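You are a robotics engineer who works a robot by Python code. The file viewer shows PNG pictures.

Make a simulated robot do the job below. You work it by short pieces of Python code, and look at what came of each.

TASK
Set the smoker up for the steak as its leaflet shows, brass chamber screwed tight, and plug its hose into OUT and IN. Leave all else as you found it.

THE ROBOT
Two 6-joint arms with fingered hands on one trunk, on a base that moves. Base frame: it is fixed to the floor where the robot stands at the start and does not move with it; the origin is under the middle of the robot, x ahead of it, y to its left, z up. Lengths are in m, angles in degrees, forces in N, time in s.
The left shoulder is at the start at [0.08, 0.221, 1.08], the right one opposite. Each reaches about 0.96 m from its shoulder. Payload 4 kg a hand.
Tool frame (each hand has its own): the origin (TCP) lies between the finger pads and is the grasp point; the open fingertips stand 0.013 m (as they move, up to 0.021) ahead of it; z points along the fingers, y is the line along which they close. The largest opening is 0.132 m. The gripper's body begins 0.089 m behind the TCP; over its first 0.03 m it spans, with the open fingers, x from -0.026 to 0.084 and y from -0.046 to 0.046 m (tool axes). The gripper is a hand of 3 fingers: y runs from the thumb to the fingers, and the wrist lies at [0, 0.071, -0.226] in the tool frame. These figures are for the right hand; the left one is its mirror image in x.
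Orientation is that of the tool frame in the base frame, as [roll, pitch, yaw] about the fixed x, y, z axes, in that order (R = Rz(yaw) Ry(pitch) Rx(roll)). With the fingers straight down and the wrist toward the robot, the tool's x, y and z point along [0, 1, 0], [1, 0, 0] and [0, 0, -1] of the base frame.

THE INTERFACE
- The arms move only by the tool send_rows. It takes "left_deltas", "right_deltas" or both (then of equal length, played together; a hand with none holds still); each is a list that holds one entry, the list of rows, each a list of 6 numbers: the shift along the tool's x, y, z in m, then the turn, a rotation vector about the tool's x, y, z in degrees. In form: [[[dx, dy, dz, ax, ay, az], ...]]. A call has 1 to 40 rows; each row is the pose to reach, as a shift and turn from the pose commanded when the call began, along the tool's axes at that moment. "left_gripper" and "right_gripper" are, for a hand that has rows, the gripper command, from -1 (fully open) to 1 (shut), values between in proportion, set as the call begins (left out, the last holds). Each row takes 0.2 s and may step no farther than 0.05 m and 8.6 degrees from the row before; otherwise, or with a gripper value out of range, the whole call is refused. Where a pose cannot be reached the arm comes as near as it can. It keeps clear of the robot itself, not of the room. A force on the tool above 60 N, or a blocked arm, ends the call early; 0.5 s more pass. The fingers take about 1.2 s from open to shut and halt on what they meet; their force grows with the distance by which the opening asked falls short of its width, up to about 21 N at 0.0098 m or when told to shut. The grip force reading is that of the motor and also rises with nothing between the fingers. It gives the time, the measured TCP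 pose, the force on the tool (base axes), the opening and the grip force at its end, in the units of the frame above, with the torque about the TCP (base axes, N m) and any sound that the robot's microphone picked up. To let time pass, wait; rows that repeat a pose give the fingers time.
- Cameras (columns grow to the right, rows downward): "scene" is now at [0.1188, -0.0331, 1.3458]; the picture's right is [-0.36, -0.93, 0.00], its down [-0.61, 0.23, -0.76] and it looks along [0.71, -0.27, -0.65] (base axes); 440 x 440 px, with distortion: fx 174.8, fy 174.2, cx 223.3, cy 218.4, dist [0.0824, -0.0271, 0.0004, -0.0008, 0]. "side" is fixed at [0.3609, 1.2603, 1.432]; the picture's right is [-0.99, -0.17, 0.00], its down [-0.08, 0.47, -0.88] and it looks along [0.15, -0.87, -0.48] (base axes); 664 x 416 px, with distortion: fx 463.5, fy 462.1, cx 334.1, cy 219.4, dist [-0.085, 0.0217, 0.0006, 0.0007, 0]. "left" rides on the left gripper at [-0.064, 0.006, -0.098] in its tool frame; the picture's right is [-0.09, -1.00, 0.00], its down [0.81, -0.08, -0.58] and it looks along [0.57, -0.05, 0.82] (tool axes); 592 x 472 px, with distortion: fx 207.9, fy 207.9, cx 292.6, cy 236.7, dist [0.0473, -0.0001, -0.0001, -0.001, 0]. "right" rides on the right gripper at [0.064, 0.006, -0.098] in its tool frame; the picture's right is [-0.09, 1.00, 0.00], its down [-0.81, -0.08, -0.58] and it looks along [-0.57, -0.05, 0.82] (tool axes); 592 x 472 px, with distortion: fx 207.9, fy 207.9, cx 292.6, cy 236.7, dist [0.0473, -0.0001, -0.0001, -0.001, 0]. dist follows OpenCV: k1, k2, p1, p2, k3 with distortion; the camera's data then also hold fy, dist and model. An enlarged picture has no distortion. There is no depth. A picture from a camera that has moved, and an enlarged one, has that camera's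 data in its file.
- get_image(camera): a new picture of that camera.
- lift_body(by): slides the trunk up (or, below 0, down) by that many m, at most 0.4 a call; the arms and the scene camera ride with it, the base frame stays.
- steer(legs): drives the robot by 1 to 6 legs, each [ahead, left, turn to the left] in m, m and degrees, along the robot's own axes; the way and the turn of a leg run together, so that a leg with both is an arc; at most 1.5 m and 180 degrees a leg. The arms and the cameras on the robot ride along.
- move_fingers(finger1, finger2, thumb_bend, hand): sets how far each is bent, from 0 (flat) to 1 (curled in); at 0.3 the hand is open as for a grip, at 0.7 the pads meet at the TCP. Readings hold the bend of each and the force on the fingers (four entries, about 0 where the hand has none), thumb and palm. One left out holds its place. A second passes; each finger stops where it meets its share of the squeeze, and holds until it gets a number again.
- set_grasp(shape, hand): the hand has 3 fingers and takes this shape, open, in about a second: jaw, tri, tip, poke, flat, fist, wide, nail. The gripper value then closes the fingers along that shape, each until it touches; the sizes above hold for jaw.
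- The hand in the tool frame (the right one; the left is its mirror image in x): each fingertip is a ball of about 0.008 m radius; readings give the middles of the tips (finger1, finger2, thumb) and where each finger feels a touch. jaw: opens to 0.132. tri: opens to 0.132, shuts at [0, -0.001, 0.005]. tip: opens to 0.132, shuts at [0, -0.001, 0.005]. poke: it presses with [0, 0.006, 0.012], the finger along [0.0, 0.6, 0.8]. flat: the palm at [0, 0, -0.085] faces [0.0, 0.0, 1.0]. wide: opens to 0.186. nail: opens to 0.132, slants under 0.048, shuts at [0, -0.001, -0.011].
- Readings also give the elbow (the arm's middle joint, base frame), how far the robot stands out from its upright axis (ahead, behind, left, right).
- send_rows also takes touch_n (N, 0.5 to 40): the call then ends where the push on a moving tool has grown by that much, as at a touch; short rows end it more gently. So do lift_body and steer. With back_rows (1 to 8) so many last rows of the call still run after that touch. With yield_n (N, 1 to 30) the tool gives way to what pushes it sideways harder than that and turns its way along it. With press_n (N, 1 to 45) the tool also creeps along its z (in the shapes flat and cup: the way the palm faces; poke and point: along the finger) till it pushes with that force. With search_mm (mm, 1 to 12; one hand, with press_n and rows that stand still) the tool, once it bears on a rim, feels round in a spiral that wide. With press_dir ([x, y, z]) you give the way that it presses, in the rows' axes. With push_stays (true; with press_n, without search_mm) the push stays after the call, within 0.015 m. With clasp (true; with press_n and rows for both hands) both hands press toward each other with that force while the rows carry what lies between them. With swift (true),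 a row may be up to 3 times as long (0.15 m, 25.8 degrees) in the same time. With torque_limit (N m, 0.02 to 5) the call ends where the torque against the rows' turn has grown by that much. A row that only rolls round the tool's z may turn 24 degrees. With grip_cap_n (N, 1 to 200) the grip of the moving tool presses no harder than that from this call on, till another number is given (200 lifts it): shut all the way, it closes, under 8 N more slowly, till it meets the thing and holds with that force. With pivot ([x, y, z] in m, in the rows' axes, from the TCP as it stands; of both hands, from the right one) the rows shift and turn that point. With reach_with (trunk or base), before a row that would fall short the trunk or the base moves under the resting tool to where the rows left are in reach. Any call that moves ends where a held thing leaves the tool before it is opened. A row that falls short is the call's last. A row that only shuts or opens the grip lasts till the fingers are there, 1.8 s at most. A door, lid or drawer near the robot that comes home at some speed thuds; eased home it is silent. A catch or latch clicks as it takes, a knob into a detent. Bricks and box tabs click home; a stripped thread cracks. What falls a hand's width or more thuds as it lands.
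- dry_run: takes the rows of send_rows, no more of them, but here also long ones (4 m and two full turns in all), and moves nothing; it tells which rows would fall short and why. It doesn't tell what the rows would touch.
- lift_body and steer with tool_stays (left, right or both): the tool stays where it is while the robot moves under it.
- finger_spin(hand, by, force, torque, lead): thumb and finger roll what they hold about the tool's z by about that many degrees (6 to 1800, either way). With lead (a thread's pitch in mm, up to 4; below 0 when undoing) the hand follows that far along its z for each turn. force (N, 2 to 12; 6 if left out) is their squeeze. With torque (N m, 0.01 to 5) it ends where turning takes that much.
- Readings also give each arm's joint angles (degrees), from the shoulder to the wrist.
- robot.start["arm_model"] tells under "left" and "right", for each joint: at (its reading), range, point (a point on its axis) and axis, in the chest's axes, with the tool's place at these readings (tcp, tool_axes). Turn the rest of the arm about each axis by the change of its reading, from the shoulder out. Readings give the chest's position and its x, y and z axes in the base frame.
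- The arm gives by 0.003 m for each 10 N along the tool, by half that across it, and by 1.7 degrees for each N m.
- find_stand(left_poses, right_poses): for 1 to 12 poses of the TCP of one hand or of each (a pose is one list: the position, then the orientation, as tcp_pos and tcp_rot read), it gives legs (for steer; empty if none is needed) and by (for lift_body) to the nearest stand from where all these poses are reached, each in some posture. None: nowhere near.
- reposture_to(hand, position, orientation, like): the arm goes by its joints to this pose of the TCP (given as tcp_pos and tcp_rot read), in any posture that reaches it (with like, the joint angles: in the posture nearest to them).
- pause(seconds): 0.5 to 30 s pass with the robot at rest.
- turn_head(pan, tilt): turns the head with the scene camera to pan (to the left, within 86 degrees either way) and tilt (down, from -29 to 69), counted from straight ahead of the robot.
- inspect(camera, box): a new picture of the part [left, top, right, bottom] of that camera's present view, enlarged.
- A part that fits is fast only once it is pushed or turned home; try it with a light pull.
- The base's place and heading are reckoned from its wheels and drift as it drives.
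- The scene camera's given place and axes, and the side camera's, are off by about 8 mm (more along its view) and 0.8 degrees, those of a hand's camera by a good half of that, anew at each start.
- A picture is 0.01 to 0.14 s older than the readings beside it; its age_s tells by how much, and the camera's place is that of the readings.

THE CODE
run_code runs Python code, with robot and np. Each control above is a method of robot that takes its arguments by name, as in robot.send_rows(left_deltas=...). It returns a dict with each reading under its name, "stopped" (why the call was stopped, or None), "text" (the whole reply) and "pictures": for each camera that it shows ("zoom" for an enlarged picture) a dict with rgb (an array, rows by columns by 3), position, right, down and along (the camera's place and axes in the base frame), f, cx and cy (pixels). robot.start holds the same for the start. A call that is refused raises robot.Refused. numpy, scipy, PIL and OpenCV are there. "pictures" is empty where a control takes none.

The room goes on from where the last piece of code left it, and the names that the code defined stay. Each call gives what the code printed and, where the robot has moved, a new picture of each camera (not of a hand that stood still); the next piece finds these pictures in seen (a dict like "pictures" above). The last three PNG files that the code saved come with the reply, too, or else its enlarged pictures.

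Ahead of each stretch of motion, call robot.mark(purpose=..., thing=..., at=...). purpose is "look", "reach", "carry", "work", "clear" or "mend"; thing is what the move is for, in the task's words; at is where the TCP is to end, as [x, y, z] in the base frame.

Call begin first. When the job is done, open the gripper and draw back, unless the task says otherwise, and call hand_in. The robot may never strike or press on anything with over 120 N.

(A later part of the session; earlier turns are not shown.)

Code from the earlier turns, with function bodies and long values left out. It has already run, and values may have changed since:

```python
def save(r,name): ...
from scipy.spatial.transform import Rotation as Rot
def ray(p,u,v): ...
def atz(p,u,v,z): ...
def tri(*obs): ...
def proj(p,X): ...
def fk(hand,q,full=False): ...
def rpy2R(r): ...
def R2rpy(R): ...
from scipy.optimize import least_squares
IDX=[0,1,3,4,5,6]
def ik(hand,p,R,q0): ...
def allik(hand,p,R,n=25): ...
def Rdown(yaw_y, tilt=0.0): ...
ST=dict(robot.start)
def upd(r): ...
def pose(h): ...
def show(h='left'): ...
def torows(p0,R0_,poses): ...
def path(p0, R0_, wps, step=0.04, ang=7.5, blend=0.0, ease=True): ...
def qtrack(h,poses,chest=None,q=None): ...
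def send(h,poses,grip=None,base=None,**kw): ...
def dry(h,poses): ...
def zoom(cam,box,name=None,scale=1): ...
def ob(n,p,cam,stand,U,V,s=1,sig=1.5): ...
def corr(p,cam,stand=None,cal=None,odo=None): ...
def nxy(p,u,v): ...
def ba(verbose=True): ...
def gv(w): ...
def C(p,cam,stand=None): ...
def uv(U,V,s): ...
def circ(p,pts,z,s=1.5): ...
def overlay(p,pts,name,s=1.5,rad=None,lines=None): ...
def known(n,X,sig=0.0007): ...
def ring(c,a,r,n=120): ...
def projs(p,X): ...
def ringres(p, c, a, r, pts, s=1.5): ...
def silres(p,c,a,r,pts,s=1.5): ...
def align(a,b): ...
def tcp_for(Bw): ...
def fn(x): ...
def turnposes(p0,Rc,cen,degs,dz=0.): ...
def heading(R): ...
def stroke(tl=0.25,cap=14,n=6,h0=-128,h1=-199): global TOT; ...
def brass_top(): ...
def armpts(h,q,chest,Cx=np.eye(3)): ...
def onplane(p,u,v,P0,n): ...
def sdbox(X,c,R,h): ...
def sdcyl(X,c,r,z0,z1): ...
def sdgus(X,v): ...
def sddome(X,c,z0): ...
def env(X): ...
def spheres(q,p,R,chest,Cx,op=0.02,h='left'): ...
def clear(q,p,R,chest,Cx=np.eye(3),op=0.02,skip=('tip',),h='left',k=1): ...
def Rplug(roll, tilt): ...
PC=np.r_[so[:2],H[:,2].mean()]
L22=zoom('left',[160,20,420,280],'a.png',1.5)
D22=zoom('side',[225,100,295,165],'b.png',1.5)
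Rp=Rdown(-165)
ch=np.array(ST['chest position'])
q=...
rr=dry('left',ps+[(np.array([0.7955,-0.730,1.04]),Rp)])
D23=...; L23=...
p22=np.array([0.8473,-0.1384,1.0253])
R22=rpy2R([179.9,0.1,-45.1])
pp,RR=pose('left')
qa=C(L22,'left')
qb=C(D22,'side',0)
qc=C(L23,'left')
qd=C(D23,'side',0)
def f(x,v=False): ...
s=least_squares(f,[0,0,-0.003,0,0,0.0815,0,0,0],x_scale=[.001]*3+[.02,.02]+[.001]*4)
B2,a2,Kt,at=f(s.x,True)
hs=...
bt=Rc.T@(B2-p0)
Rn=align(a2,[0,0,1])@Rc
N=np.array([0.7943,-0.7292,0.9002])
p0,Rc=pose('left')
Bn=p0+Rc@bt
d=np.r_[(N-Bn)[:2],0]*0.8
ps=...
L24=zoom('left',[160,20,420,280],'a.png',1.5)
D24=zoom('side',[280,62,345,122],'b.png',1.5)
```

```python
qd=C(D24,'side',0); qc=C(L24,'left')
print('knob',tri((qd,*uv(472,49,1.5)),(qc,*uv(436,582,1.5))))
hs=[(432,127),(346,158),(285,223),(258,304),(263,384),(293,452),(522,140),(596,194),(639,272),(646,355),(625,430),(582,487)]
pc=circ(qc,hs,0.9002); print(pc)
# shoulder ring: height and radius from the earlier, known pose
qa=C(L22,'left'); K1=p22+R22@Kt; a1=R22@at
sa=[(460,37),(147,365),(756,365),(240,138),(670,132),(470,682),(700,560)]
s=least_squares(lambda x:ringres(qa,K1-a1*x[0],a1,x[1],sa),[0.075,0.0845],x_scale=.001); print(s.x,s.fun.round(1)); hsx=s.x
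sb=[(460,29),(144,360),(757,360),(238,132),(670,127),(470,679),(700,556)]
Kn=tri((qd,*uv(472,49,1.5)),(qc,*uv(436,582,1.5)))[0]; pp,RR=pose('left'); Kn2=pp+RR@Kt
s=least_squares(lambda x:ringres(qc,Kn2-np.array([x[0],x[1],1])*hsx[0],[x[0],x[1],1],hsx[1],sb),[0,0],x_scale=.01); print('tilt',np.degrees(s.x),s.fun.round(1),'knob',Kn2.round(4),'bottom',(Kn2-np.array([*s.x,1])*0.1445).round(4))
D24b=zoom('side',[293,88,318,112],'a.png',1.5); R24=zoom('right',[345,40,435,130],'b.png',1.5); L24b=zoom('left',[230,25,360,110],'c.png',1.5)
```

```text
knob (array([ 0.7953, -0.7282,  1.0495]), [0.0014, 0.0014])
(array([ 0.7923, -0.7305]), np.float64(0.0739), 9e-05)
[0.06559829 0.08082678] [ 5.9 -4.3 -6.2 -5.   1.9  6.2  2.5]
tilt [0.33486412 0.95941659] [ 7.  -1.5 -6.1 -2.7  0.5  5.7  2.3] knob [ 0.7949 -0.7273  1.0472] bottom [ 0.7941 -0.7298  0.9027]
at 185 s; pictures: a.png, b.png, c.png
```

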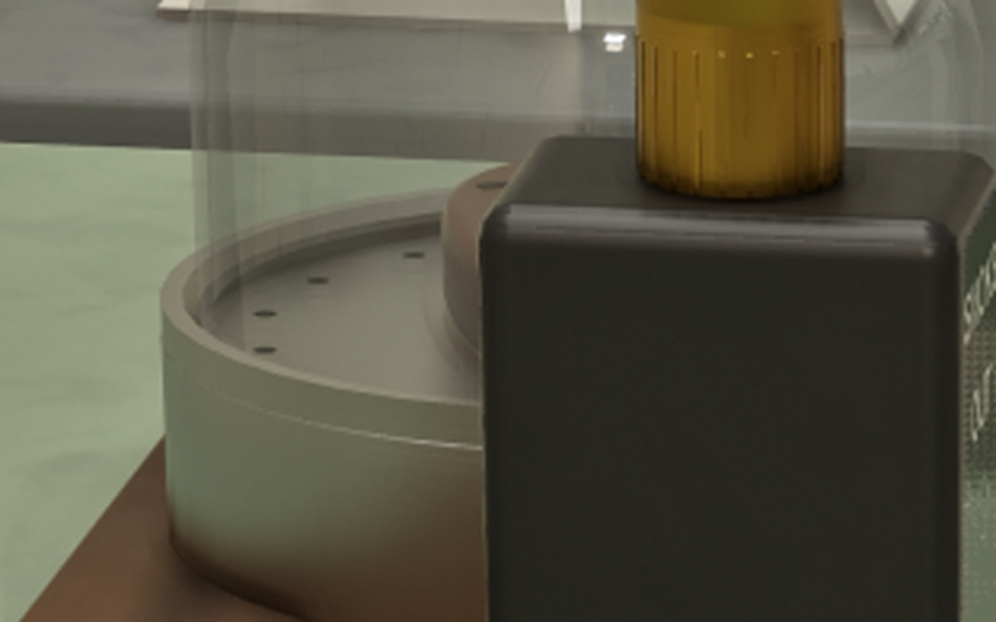

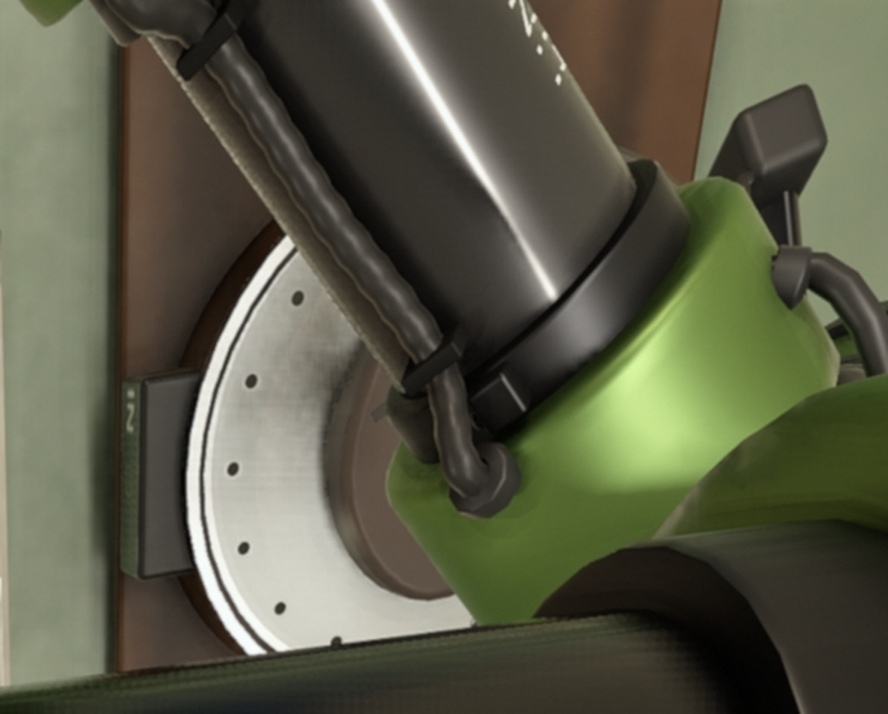

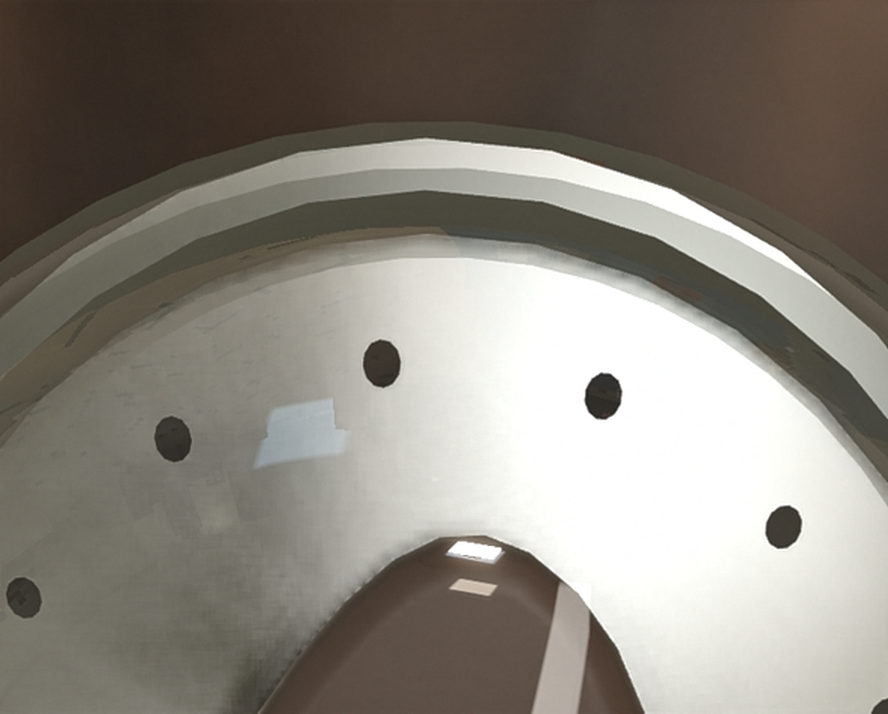

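```python
robot.mark(purpose='clear',thing='glass dome',at=[0.79,-0.72,1.10])
p0,Rc=pose('left')
r=send('left',[(p0,Rc)]*2+[(p0+[0,0,0.008],Rc),(p0+[0,0,0.028],Rc),(p0+[-0.004,0.006,0.05],Rc)],grip=gv(0.05))
L25=zoom('left',[160,20,420,280],'a.png',1.5); D25=zoom('side',[280,62,345,122],'b.png',1.5)
D25b=zoom('side',[298,62,324,84],'c.png',1.5)
```

```text
t 187.7 stop None | left p [0.792, -0.7242, 1.0924] r [178.8, 0.2, -74.9] F [0.0, -0.4, -0.5] T [0.01, 0.01, 0.0] open 0.0504 grip 0.0 q [-47.2, 39.2, 0.0, 59.3, -34.6, -80.3, -116.9]
at 188 s; pictures: scene, left, side, a.png, b.png, c.png
```

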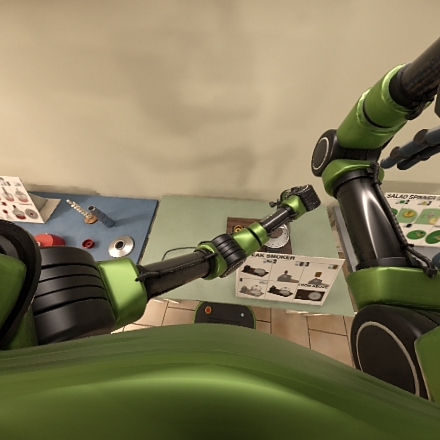

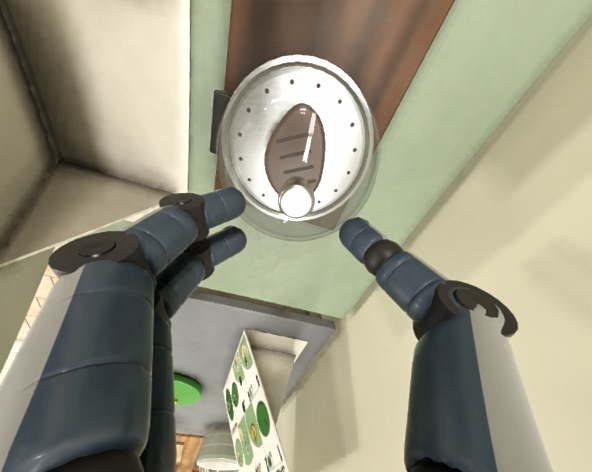

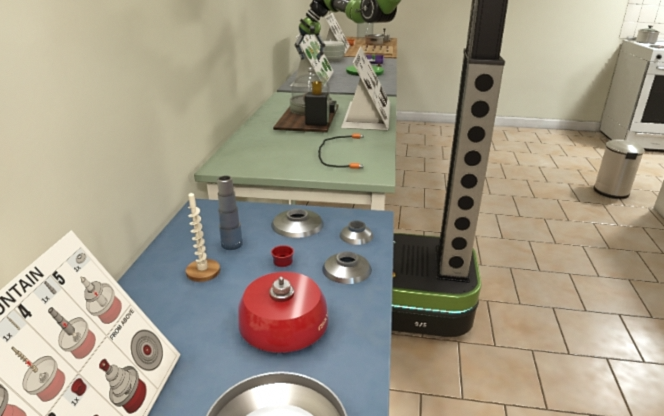

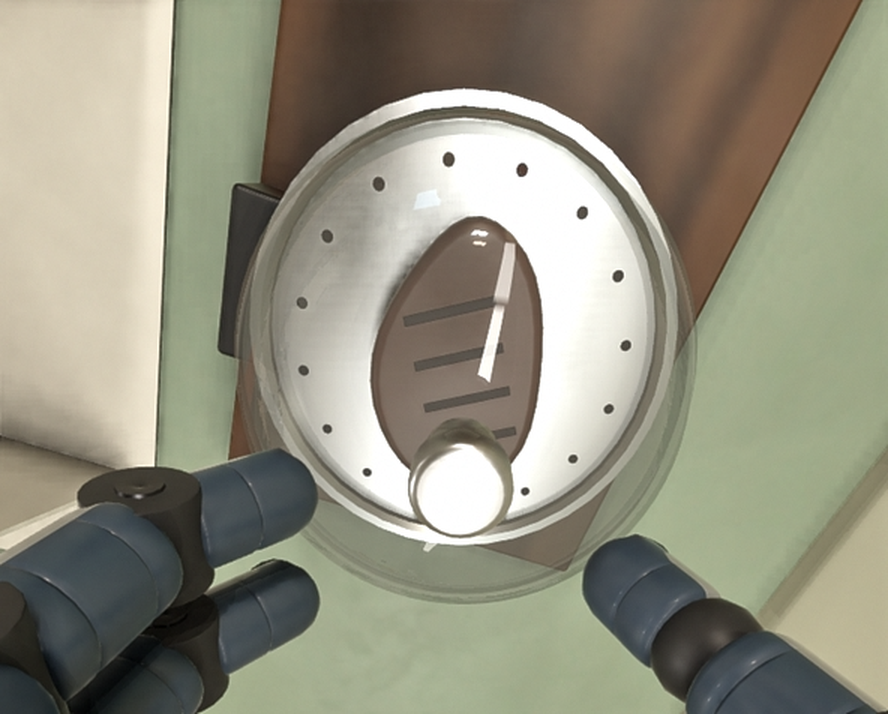

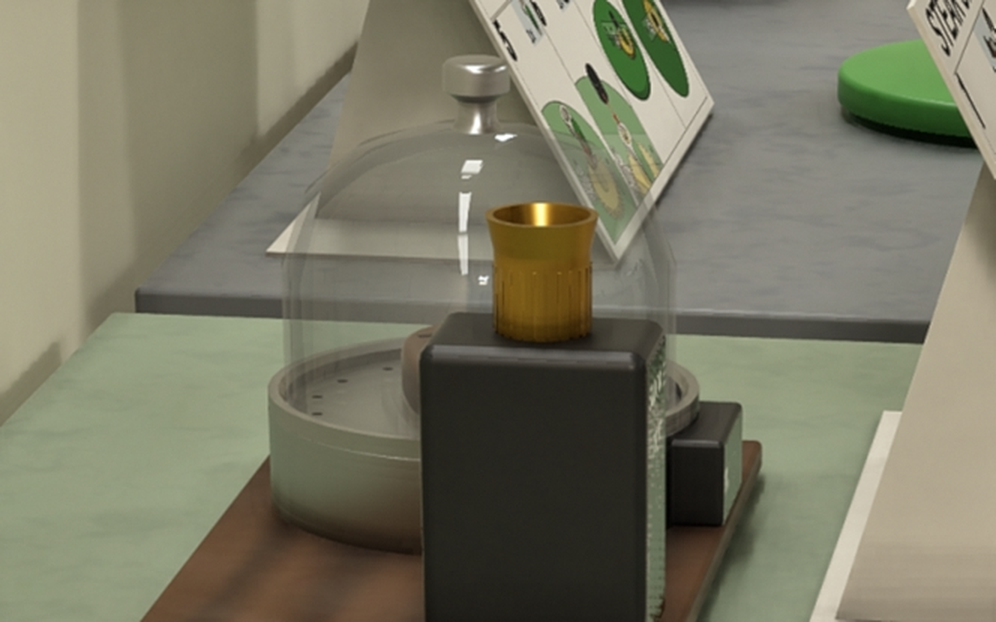

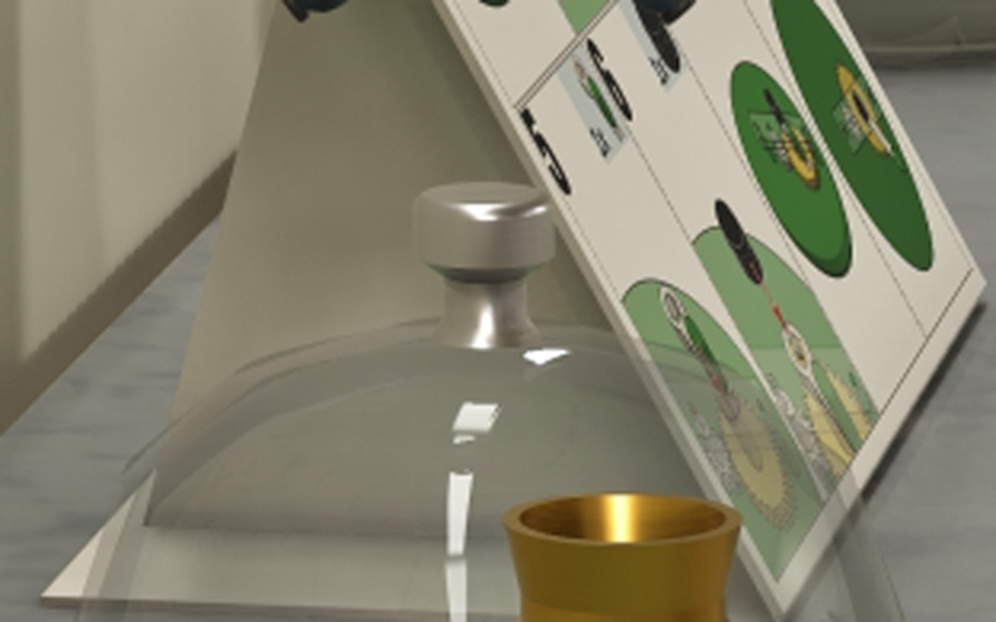

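```python
print('knob',tri((C(D25b,'side',0),*uv(485,196,1.5)),(C(L25,'left'),*uv(461,493,1.5))),'expected z',0.9002+0.1443)
def Rpl(d,roll,tilt):
    return Rot.from_rotvec([0,0,np.radians(d)]).as_matrix()@Rot.from_rotvec([-np.radians(roll),0,0]).as_matrix()@Rdown(-90)@Rot.from_rotvec([0,-np.radians(tilt),0]).as_matrix()
from scipy.interpolate import PchipInterpolator
def flow(keys,step=0.04,ang=8.0,Rf=Rpl):
    # keys: rows of x,y,z,dir,roll,tilt ; smooth curve, evenly stepped
    K=np.array(keys,float); c=[0]
    for a,b in zip(K[:-1],K[1:]): c.append(c[-1]+max(np.linalg.norm(a[:3]-b[:3])/step,np.linalg.norm(a[3:]-b[3:])/ang,1e-3))
    f=PchipInterpolator(c,K); s=np.linspace(0,c[-1],600); V=f(s); Rs=Rot.from_matrix(np.array([Rf(*v[3:]) for v in V]))
    d=np.maximum(np.linalg.norm(np.diff(V[:,:3],axis=0),axis=1)/step,np.degrees((Rs[:-1].inv()*Rs[1:]).magnitude())/ang); L=np.r_[0,np.cumsum(d)]
    n=int(np.ceil(L[-1]+1.0)); w=np.ones(n); w[0]=w[-1]=0.5; t=np.cumsum(w)/w.sum()*L[-1]
    return [(v[:3],Rf(*v[3:])) for v in f(np.interp(t,L,s))]
def unRpl(R,near=0):
    s=least_squares(lambda x:Rot.from_matrix(Rpl(*x)@R.T).as_rotvec(),[near,0,0],x_scale=30); return s.x
def check(ps,op=0.02,every=2,ch=None,q=None,skip=('tip',),k=1):
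    ch=np.array(ST['chest position']) if ch is None else np.array(ch); q=np.array(ST['left_joint angles']) if q is None else q; Cx=np.array(ST['chest axes']).T; worst=(9,)
    for i,(p,R) in enumerate(ps):
        q,e=ik('left',Cx.T@(p-ch),Cx.T@R,q); c=clear(q,p,R,ch,Cx,op,skip=skip,k=k); worst=min(worst,c[0])
        if i%every==0 or i==len(ps)-1 or e>0.003: print(i,p.round(3),q[IDX].round(0).astype(int),round(e,3),c)
    print('worst',worst); return q
p0,Rc=pose('left'); a0=unRpl(Rc,-75); print(a0)
fB=np.array([0.5382,-0.4355,0.8485]); dB=186.; uB=np.array([np.cos(np.radians(dB)),np.sin(np.radians(dB)),0])
GB=fB-uB*0.0197+[0,0,0.0068]; print(GB)
ps=flow([[*p0,*a0],[0.745,-0.60,1.095,-25,28,0],[0.68,-0.48,1.075,35,40,0],[0.61,-0.42,1.0,105,35,-2],[0.565,-0.43,0.925,165,10,-5],[GB[0],GB[1],0.888,dB,0,-5]],ang=8.4)
print(len(ps)); check(ps,op=0.05,every=3,skip=()); rr=dry('left',ps)
```

```text
knob (array([ 0.7955, -0.7301,  1.044 ]), [0.0004, 0.0004]) expected z 1.0445
[-74.8958106    1.19999271   0.20004388]
[ 0.55779208 -0.43344079  0.8553    ]
35
0 [ 0.789 -0.715  1.093] [ -46   39   60  -33  -83 -116] 0.0 [(0.036, 'dome', 'tip')]
3 [ 0.77  -0.661  1.095] [ -39   35   69  -23  -98 -106] 0.0 [(0.058, 'dome', 'tip')]
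6 [ 0.748 -0.607  1.095] [ -31   26   84  -14 -109  -91] 0.0 [(0.053, 'brass', 'tip')]
9 [ 0.723 -0.554  1.092] [ -25   14   99   -6 -115  -72] 0.001 [(0.032, 'brass', 'tip')]
10 [ 0.715 -0.536  1.089] [ -23   10  104   -4 -115  -65] 0.006 [(0.029, 'brass', 'tip')]
12 [ 0.697 -0.504  1.083] [ -20    1  112   -1 -114  -51] 0.0 [(0.042, 'brass', 'tip')]
15 [ 0.67  -0.469  1.069] [ -21   -9  120    0 -111  -25] 0.0 [(0.059, 'brass', 'tip')]
18 [ 0.645 -0.441  1.045] [ -25  -15  122    0 -108    4] 0.0 [(0.053, 'leaf', 'cam')]
21 [ 0.621 -0.423  1.015] [ -31  -17  119    1 -106   35] 0.0 [(0.032, 'leaf', 'cam')]
24 [ 0.6   -0.421  0.987] [ -35  -15  113    6 -104   64] 0.0 [(0.018, 'leaf', 'cam')]
27 [ 0.582 -0.424  0.961] [ -31  -11  107   16 -101   84] 0.0 [(0.034, 'leaf', 'cam')]
30 [ 0.567 -0.429  0.932] [-24 -12 103  28 -93  97] 0.0 [(0.04, 'leaf', 'palm')]
33 [ 0.559 -0.433  0.895] [-16 -15  98  39 -77 103] 0.0 [(0.035, 'table', 'tip')]
34 [ 0.558 -0.433  0.888] [-15 -16  97  41 -73 104] 0.0 [(0.028, 'table', 'tip')]
worst (0.018, 'leaf', 'cam')
left hand would fall short: row 24, 25, 26, 27, 28, 29, 30, 31, 32, 33, 34, 35 (row 24: joint 6 at its end (1 is at the shoulder); short by 0.004 m and 137.0 degrees; another posture of the arm reaches the last pose; with reach_with the robot looks for a place from which the rows are in reach)
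left fingertips at the last pose, as now bent (base frame): [[0.566, -0.4, 0.884], [0.543, -0.403, 0.886], [0.562, -0.468, 0.886]]
at 188 s; pictures: scene, side
```

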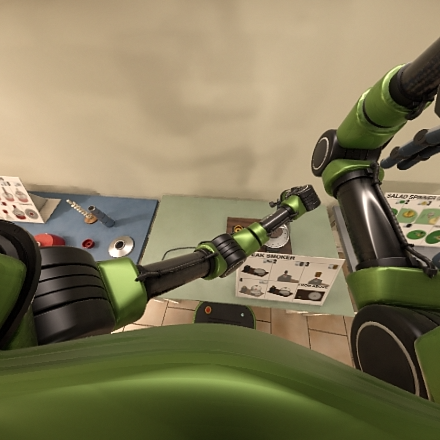

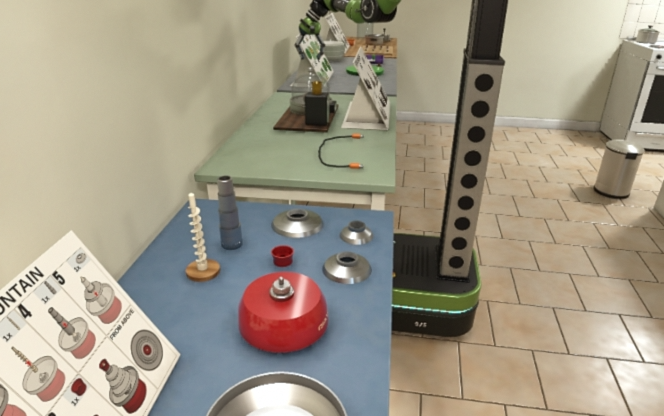

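```python
ps=flow([[*p0,*a0],[0.765,-0.58,1.095,-50,28,0],[0.725,-0.43,1.06,-5,48,0],[0.67,-0.37,1.01,55,48,0],[0.615,-0.375,0.965,115,36,-2],[0.568,-0.418,0.92,168,10,-5],[GB[0],GB[1],0.888,dB,0,-5]],ang=8.4)
print(len(ps)); check(ps,op=0.05,every=3,skip=()); rr=dry('left',ps)
```

```text
36
0 [ 0.789 -0.707  1.093] [ -45   38   62  -31  -83 -118] 0.0 [(0.038, 'dome', 'tip')]
3 [ 0.771 -0.609  1.095] [ -32   31   75  -15  -99 -117] 0.0 [(0.076, 'brass', 'tip')]
6 [ 0.752 -0.519  1.088] [ -18   22   87   -3 -107 -108] 0.0 [(0.036, 'brass', 'tip')]
9 [ 0.732 -0.446  1.067] [  -5   11   96    7 -107  -96] 0.0 [(0.061, 'brass', 'tip')]
12 [ 0.71  -0.404  1.046] [   1   -1  106    8 -103  -77] 0.0 [(0.081, 'brass', 'tip')]
15 [ 0.687 -0.377  1.025] [  3 -12 114   7 -96 -54] 0.0 [(0.102, 'brass', 'tip')]
18 [ 0.664 -0.37   1.005] [ -5 -21 117   3 -89 -23] 0.0 [(0.108, 'smoker', 'tip')]
21 [ 0.642 -0.371  0.987] [-18 -23 117  -1 -90  15] 0.0 [(0.09, 'leaf', 'cam')]
24 [ 0.62  -0.374  0.97 ] [-26 -19 113   1 -96  47] 0.0 [(0.067, 'leaf', 'cam')]
27 [ 0.599 -0.383  0.952] [-27 -14 108   9 -99  72] 0.0 [(0.068, 'leaf', 'cam')]
30 [ 0.579 -0.404  0.935] [-23 -12 103  22 -96  91] 0.0 [(0.056, 'leaf', 'palm')]
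33 [ 0.564 -0.424  0.909] [-17 -14 100  34 -83 102] 0.0 [(0.047, 'table', 'tip')]
35 [ 0.558 -0.433  0.888] [-15 -16  97  41 -73 104] 0.0 [(0.028, 'table', 'tip')]
worst (0.028, 'table', 'tip')
left hand would fall short: row 25, 26, 27, 28, 29, 30, 31, 32, 33, 34, 35, 36 (row 25: joint 6 at its end (1 is at the shoulder); short by 0.003 m and 146.0 degrees; another posture of the arm reaches the last pose; with reach_with the robot looks for a place from which the rows are in reach)
left fingertips at the last pose, as now bent (base frame): [[0.566, -0.4, 0.884], [0.543, -0.403, 0.886], [0.562, -0.468, 0.886]]
at 188 s; pictures: scene, side
```

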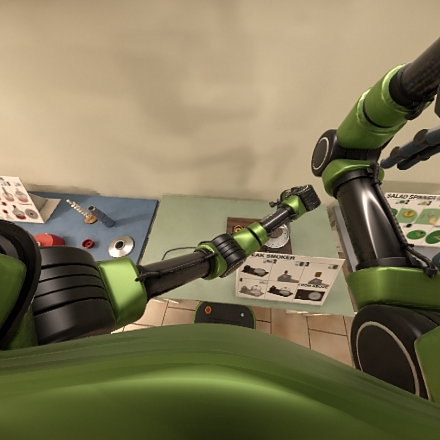

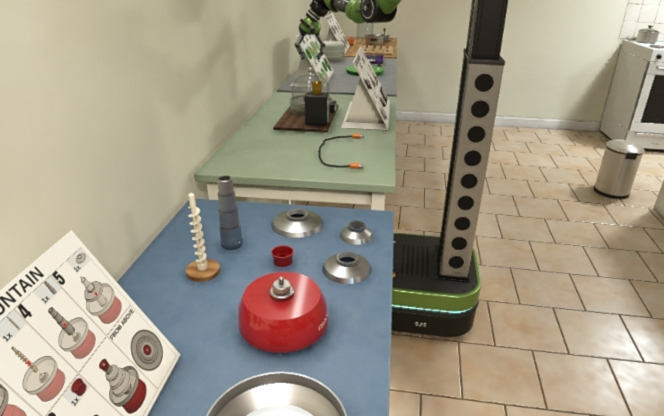

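```python
def torows(p0,R0_,poses):
    out=[]; prev=np.zeros(3)
    for p,R in poses:
        v=Rot.from_matrix(R0_.T@R).as_rotvec(degrees=True); n=np.linalg.norm(v)
        if n>1e-6:
            w=v-360*v/n
            if np.linalg.norm(w-prev)<np.linalg.norm(v-prev): v=w
        prev=v; out.append(list(map(float,np.r_[R0_.T@(p-p0),v])))
    return out
rows=np.array(torows(p0,Rc,ps)); print(np.linalg.norm(np.diff(rows[:,3:],axis=0),axis=1).round(1))
rr=dry('left',ps)
```

```text
[ 8.3  8.3  8.3  8.3  8.3  8.3  8.3  8.4  8.4  8.5  8.6  8.6  8.6  8.6
  8.7  8.7  8.7  8.8  8.9  9.1  9.2  9.3  9.4  9.4  9.5  9.8 10.2 10.6
 11.  11.4 11.8 12.1 12.7 13.8  7.4]
every row is in reach
left fingertips at the last pose, as now bent (base frame): [[0.566, -0.4, 0.884], [0.543, -0.403, 0.886], [0.562, -0.468, 0.886]]
at 188 s; pictures: scene, side
```

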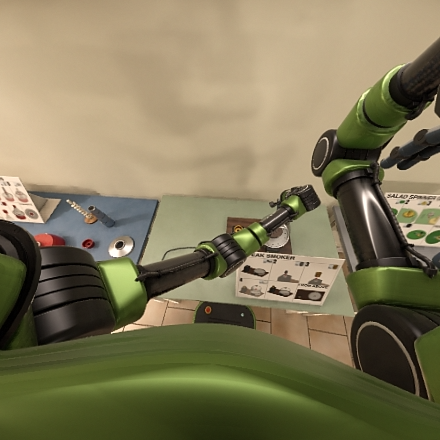

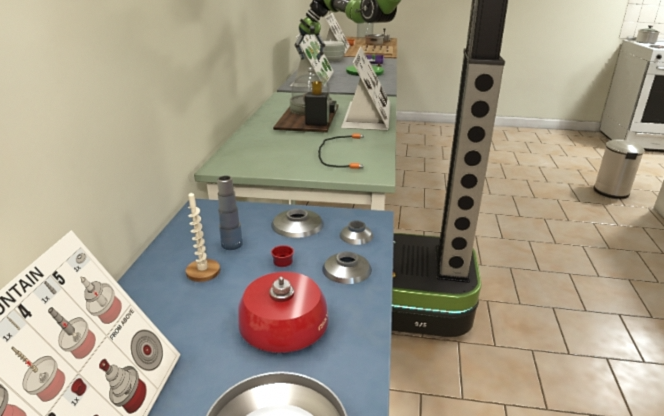

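```python
robot.mark(purpose='reach',thing='hose plug for OUT',at=[float(x) for x in GB])
def sendlong(ps,grip=None,**kw):
    try: return send('left',ps,grip=grip,**kw)
    except robot.Refused as e:
        print('refused:',e); k=len(ps)//2
        r=send('left',ps[:k],grip=grip,**kw)
        return r if r['stopped'] else send('left',ps[k:],base=ps[k-1],**kw)
r=sendlong(ps,grip=gv(0.04)); print(ST['left_fingertips'])
L26=zoom('left',[220,130,380,290],'a.png',1.5); D26=zoom('side',[335,112,380,150],'b.png',1.5)
```

```text
t 196.1 stop None | left p [0.5586, -0.4332, 0.8901] r [179.6, -5.1, -173.8] F [0.5, -0.1, -0.1] T [0.02, 0.0, 0.02] open 0.0397 grip 0.1 q [-15.4, -16.3, 0.0, 97.9, 40.0, -73.2, 104.6]
[[-0.0117, 0.0284, 0.0053], [0.0128, 0.0273, 0.0057], [0.0001, -0.0292, 0.0048]]
at 196 s; pictures: scene, left, side, a.png, b.png
```

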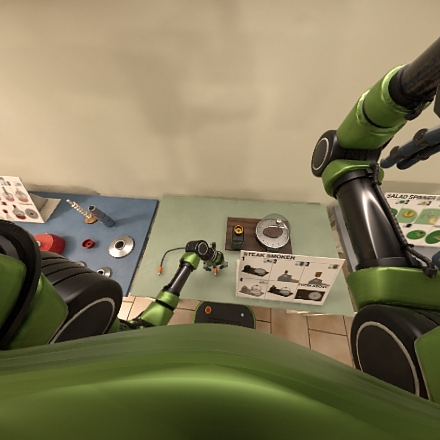

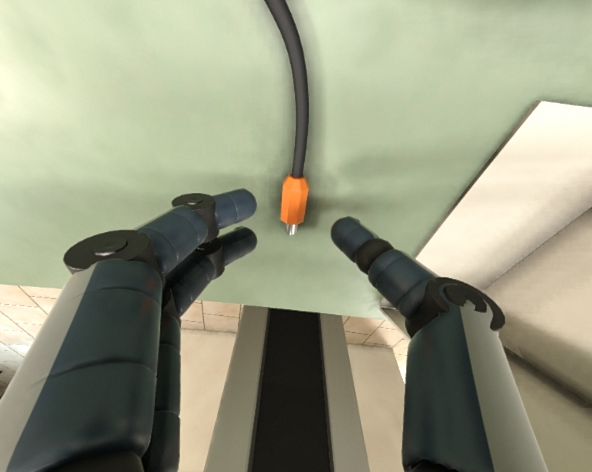

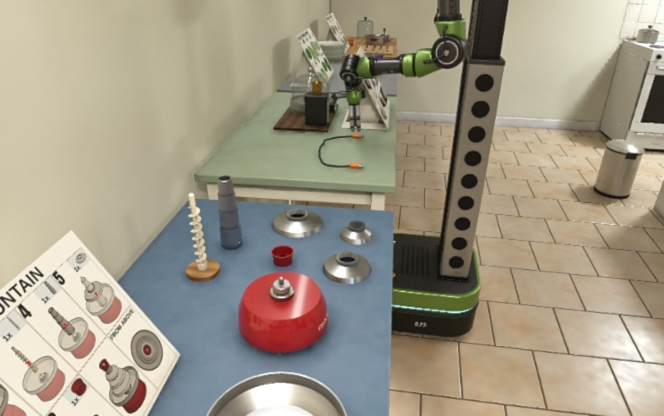

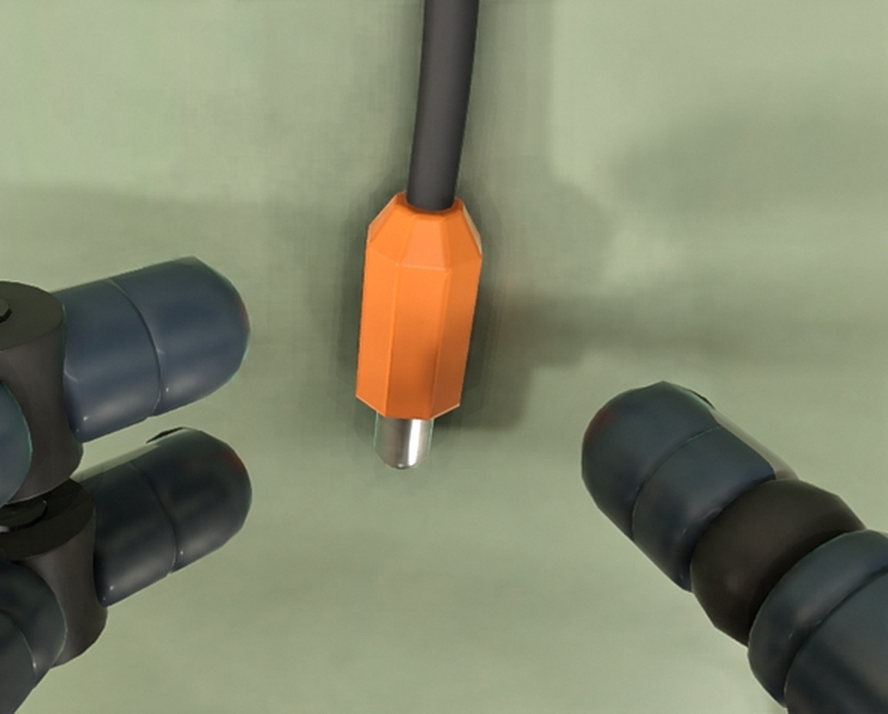

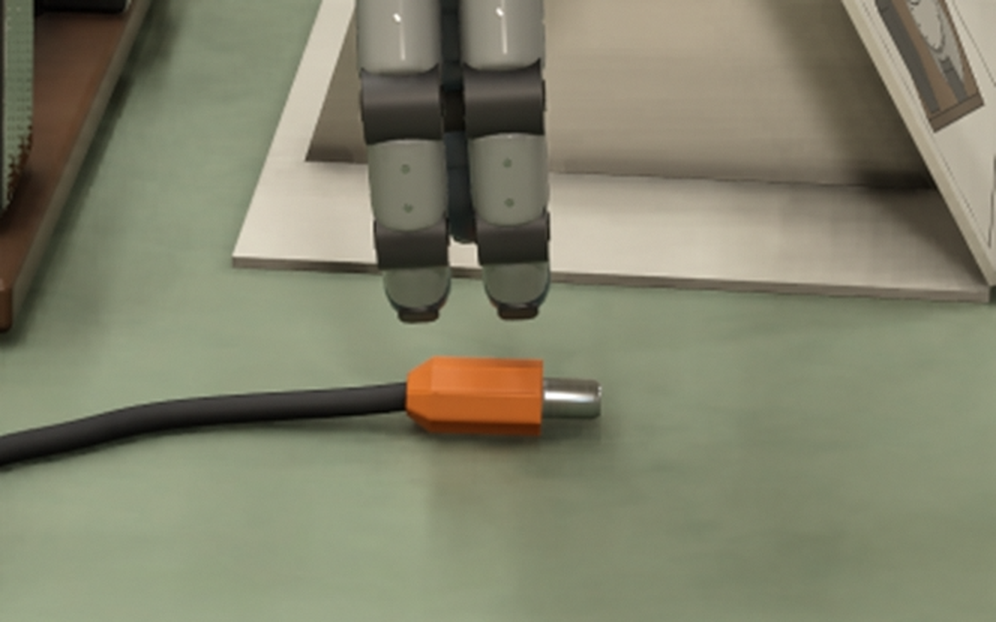

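```python
DIM=dict(r=0.0092,L=0.026,Lt=0.0325,rt=0.0062,tip=0.014,rtip=0.0046)
def pvert(F,Rp,st,k,D=None):
    # plug frame: x toward the tip, z up; k=+-1,+-2..: vertex 22.5,67.5.. deg from up toward +y
    D=D or DIM; a=np.radians(np.sign(k)*(22.5+45*(abs(k)-1))); s_,r_={'f':(0,D['r']),'r':(-D['L'],D['r']),'t':(-D['Lt'],D['rt'])}[st]
    return F+Rp@np.array([s_,r_*np.sin(a),r_*np.cos(a)])
def plugR(d,pitch=0,roll=0): return Rot.from_euler('xyz',[roll,pitch,d],degrees=True).as_matrix()
def pluglines(F,Rp):
    ks=[1,2,3,4,-4,-3,-2,-1,1]; Ls=[[pvert(F,Rp,st,k) for k in ks] for st in 'frt']+[[pvert(F,Rp,st,k) for st in 'frt'] for k in ks[:-1]]
    return Ls+[ring(F+Rp[:,0]*DIM['tip'],Rp[:,0],DIM['rtip'],24)]
qL=C(L26,'left'); qD=C(D26,'side',0)
# picture right = tool -y = plug +y
V26={('f',-1):(390,416),('f',1):(431,418),('f',-2):(357,398),('f',2):(459,406),('r',-1):(399,266),('r',1):(446,269),('r',-2):(367,246),('r',2):(482,256),('t',-1):(415,211),('t',1):(444,213)}
def f(x):
    D=dict(DIM,r=x[3],L=x[4],Lt=x[5],rt=x[6]); F=np.array([x[0],x[1],0.8402+x[3]*0.924]); Rp=plugR(x[2])
    return np.concatenate([projs(qL,[pvert(F,Rp,*k,D)])[0]-uv(*w,1.5) for k,w in V26.items()])
s=least_squares(f,[0.538,-0.4355,186,0.0092,0.026,0.0325,0.0062],x_scale=[.001,.001,1,.001,.001,.001,.001]); print(s.x.round(4),s.fun.round(1))
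DIM.update(r=s.x[3],L=s.x[4],Lt=s.x[5],rt=s.x[6]); FB=np.array([s.x[0],s.x[1],0.8402+s.x[3]*0.924]); dB=s.x[2]
pp,RR=pose('left'); tips=[pp+RR@np.array(t) for t in ST['left_fingertips']]
overlay(qL,tips,'a.png',1.5,0.008,lines=pluglines(FB,plugR(dB))); overlay(qD,tips,'b.png',1.5,0.008,lines=pluglines(FB,plugR(dB)))
print('side: front',onplane(qD,*uv(542,398,1.5),FB,np.array([0,1.,0])).round(4),'tip',onplane(qD,*uv(601,399,1.5),FB+plugR(dB)[:,0]*0.014,np.array([0,1.,0])).round(4))
```

```text
[ 5.398000e-01 -4.343000e-01  1.866492e+02  8.900000e-03  2.640000e-02
  3.310000e-02  5.300000e-03] [-1.7  0.4 -0.4  1.3  1.3 -0.9  0.8 -0.8  0.4 -0.6  1.4  0.1  0.3  0.4
 -0.6  0.3 -0.7 -0.2 -0.6  0.1]
side: front [ 0.5386 -0.4343  0.8495] tip [ 0.5247 -0.4359  0.8496]
at 196 s; pictures: a.png, b.png
```

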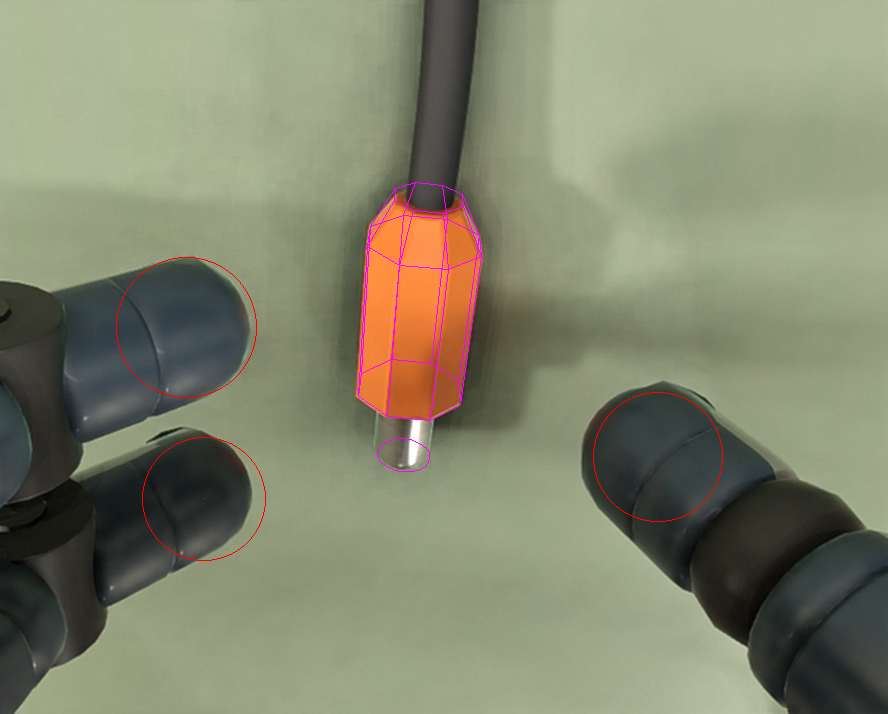

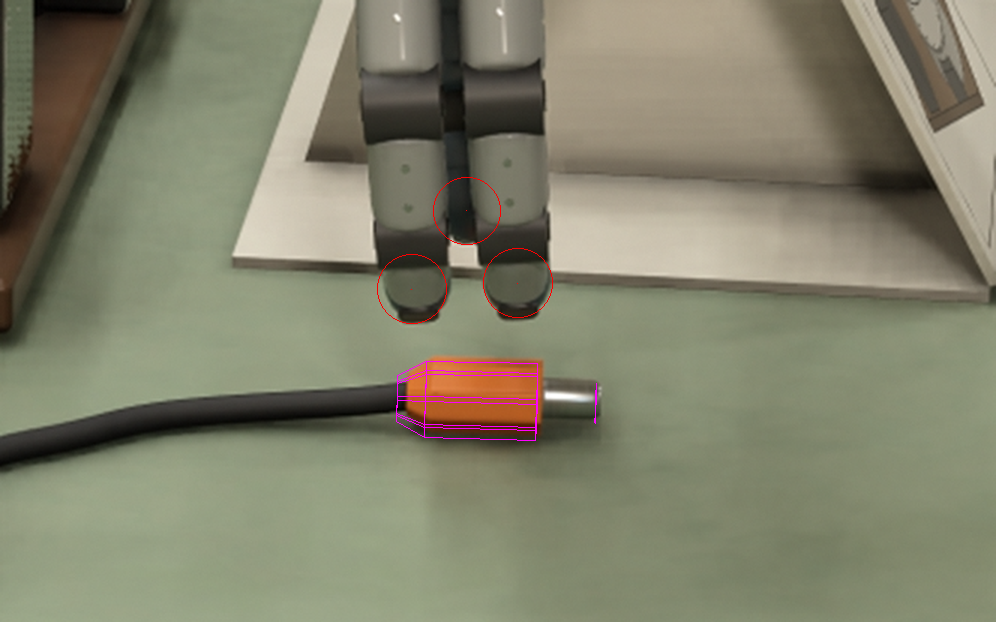

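```python
FB=np.array([0.5393,-0.4343,0.849]); uB=plugR(dB)[:,0]; GB=FB-uB*0.0192+[0,0,0.0066]; RgB=Rpl(dB,0,-5)
p0,Rc=pose('left')
ps=path(p0,Rc,[(GB+[0,0,0.012],RgB)],step=0.011,ease=False)+[(GB+[0,0,zz],RgB) for zz in (0.005,0.001,0.0)]
r=send('left',ps,grip=gv(0.034))
p0,Rc=pose('left'); print('err',(GB-p0).round(4))
L27=zoom('left',[220,150,380,310]); D27=zoom('side',[338,118,376,150]); tips=[p0+Rc@np.array(t) for t in ST['left_fingertips']]
overlay(C(L27,'left'),tips,'a.png',1.5,0.008,lines=pluglines(FB,plugR(dB))); overlay(C(D27,'side',0),tips,'b.png',1.5,0.008,lines=pluglines(FB,plugR(dB)))
```

```text
t 197.6 stop None | left p [0.5584, -0.4338, 0.8569] r [-179.8, -5.0, -173.5] F [-0.8, 0.5, 2.8] T [0.06, -0.03, 0.01] open 0.0351 grip 0.2 q [-14.9, -14.7, 0.0, 90.5, 41.9, -68.7, 100.3]
err [-0.      0.0017 -0.0013]
at 198 s; pictures: scene, left, side, a.png, b.png
```

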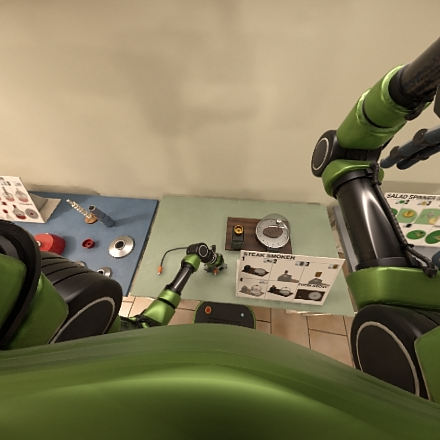

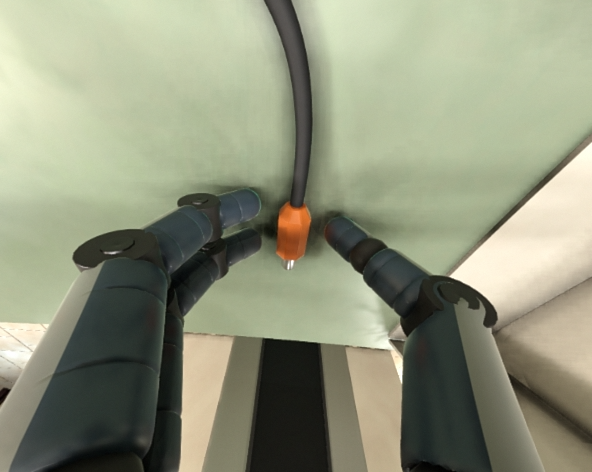

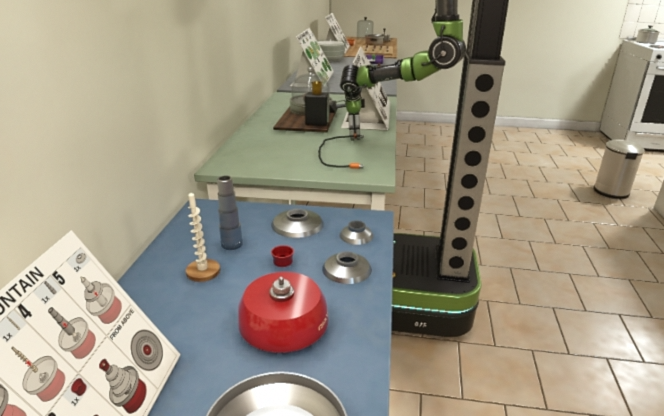

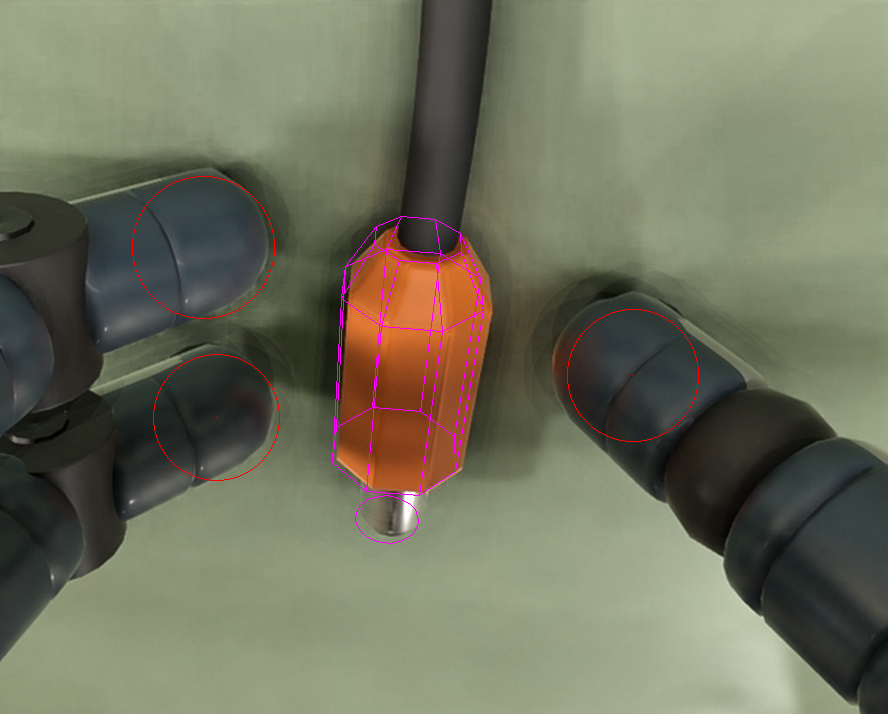

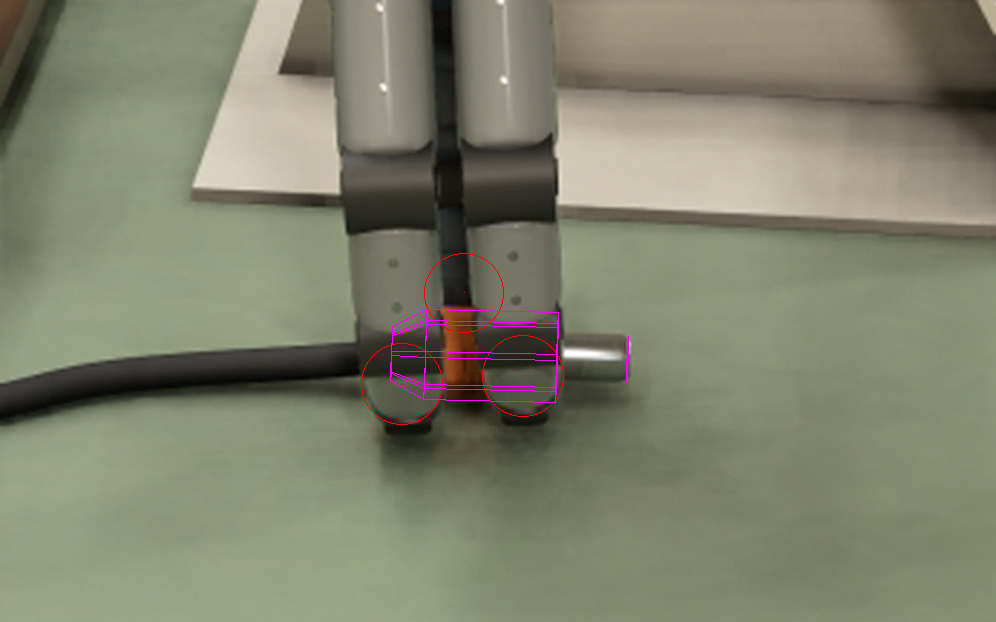

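```python
p0,Rc=pose('left'); Rg=Align=Rpl(dB,0,-2.5)
tg=p0+np.array([0.0006,0.0008,0.0003])
r=send('left',[(tg,Rg)]*6,grip=1.0,grip_cap_n=16); print(ST['left_fingertips'],ST.get('left_touch'),ST['left_finger forces'],ST.get('left_mean force'))
L28=zoom('left',[220,150,380,310],'a.png',1.5); D28=zoom('side',[338,118,376,150],'b.png',1.5)
```

```text
t 199.4 stop None | left p [0.5589, -0.4333, 0.8569] r [-179.9, -2.5, -173.4] F [1.3, -0.3, 0.4] T [-0.03, 0.03, 0.0] open 0.0143 grip 15.7 q [-15.6, -16.0, 0.0, 91.7, 41.5, -66.4, 99.4]
[[-0.0121, 0.0117, 0.0053], [0.0122, 0.0138, 0.0055], [-0.0004, -0.0142, 0.0028]] [[-0.0088, 0.0065, 0.005], [0.0102, 0.0085, 0.0043], [-0.0005, -0.0076, 0.0027]] [7.0, 7.2, 0.0, 0.0, 14.9, 0.0] [0.16, 0.11, 0.07]
at 199 s; pictures: scene, left, side, a.png, b.png
```

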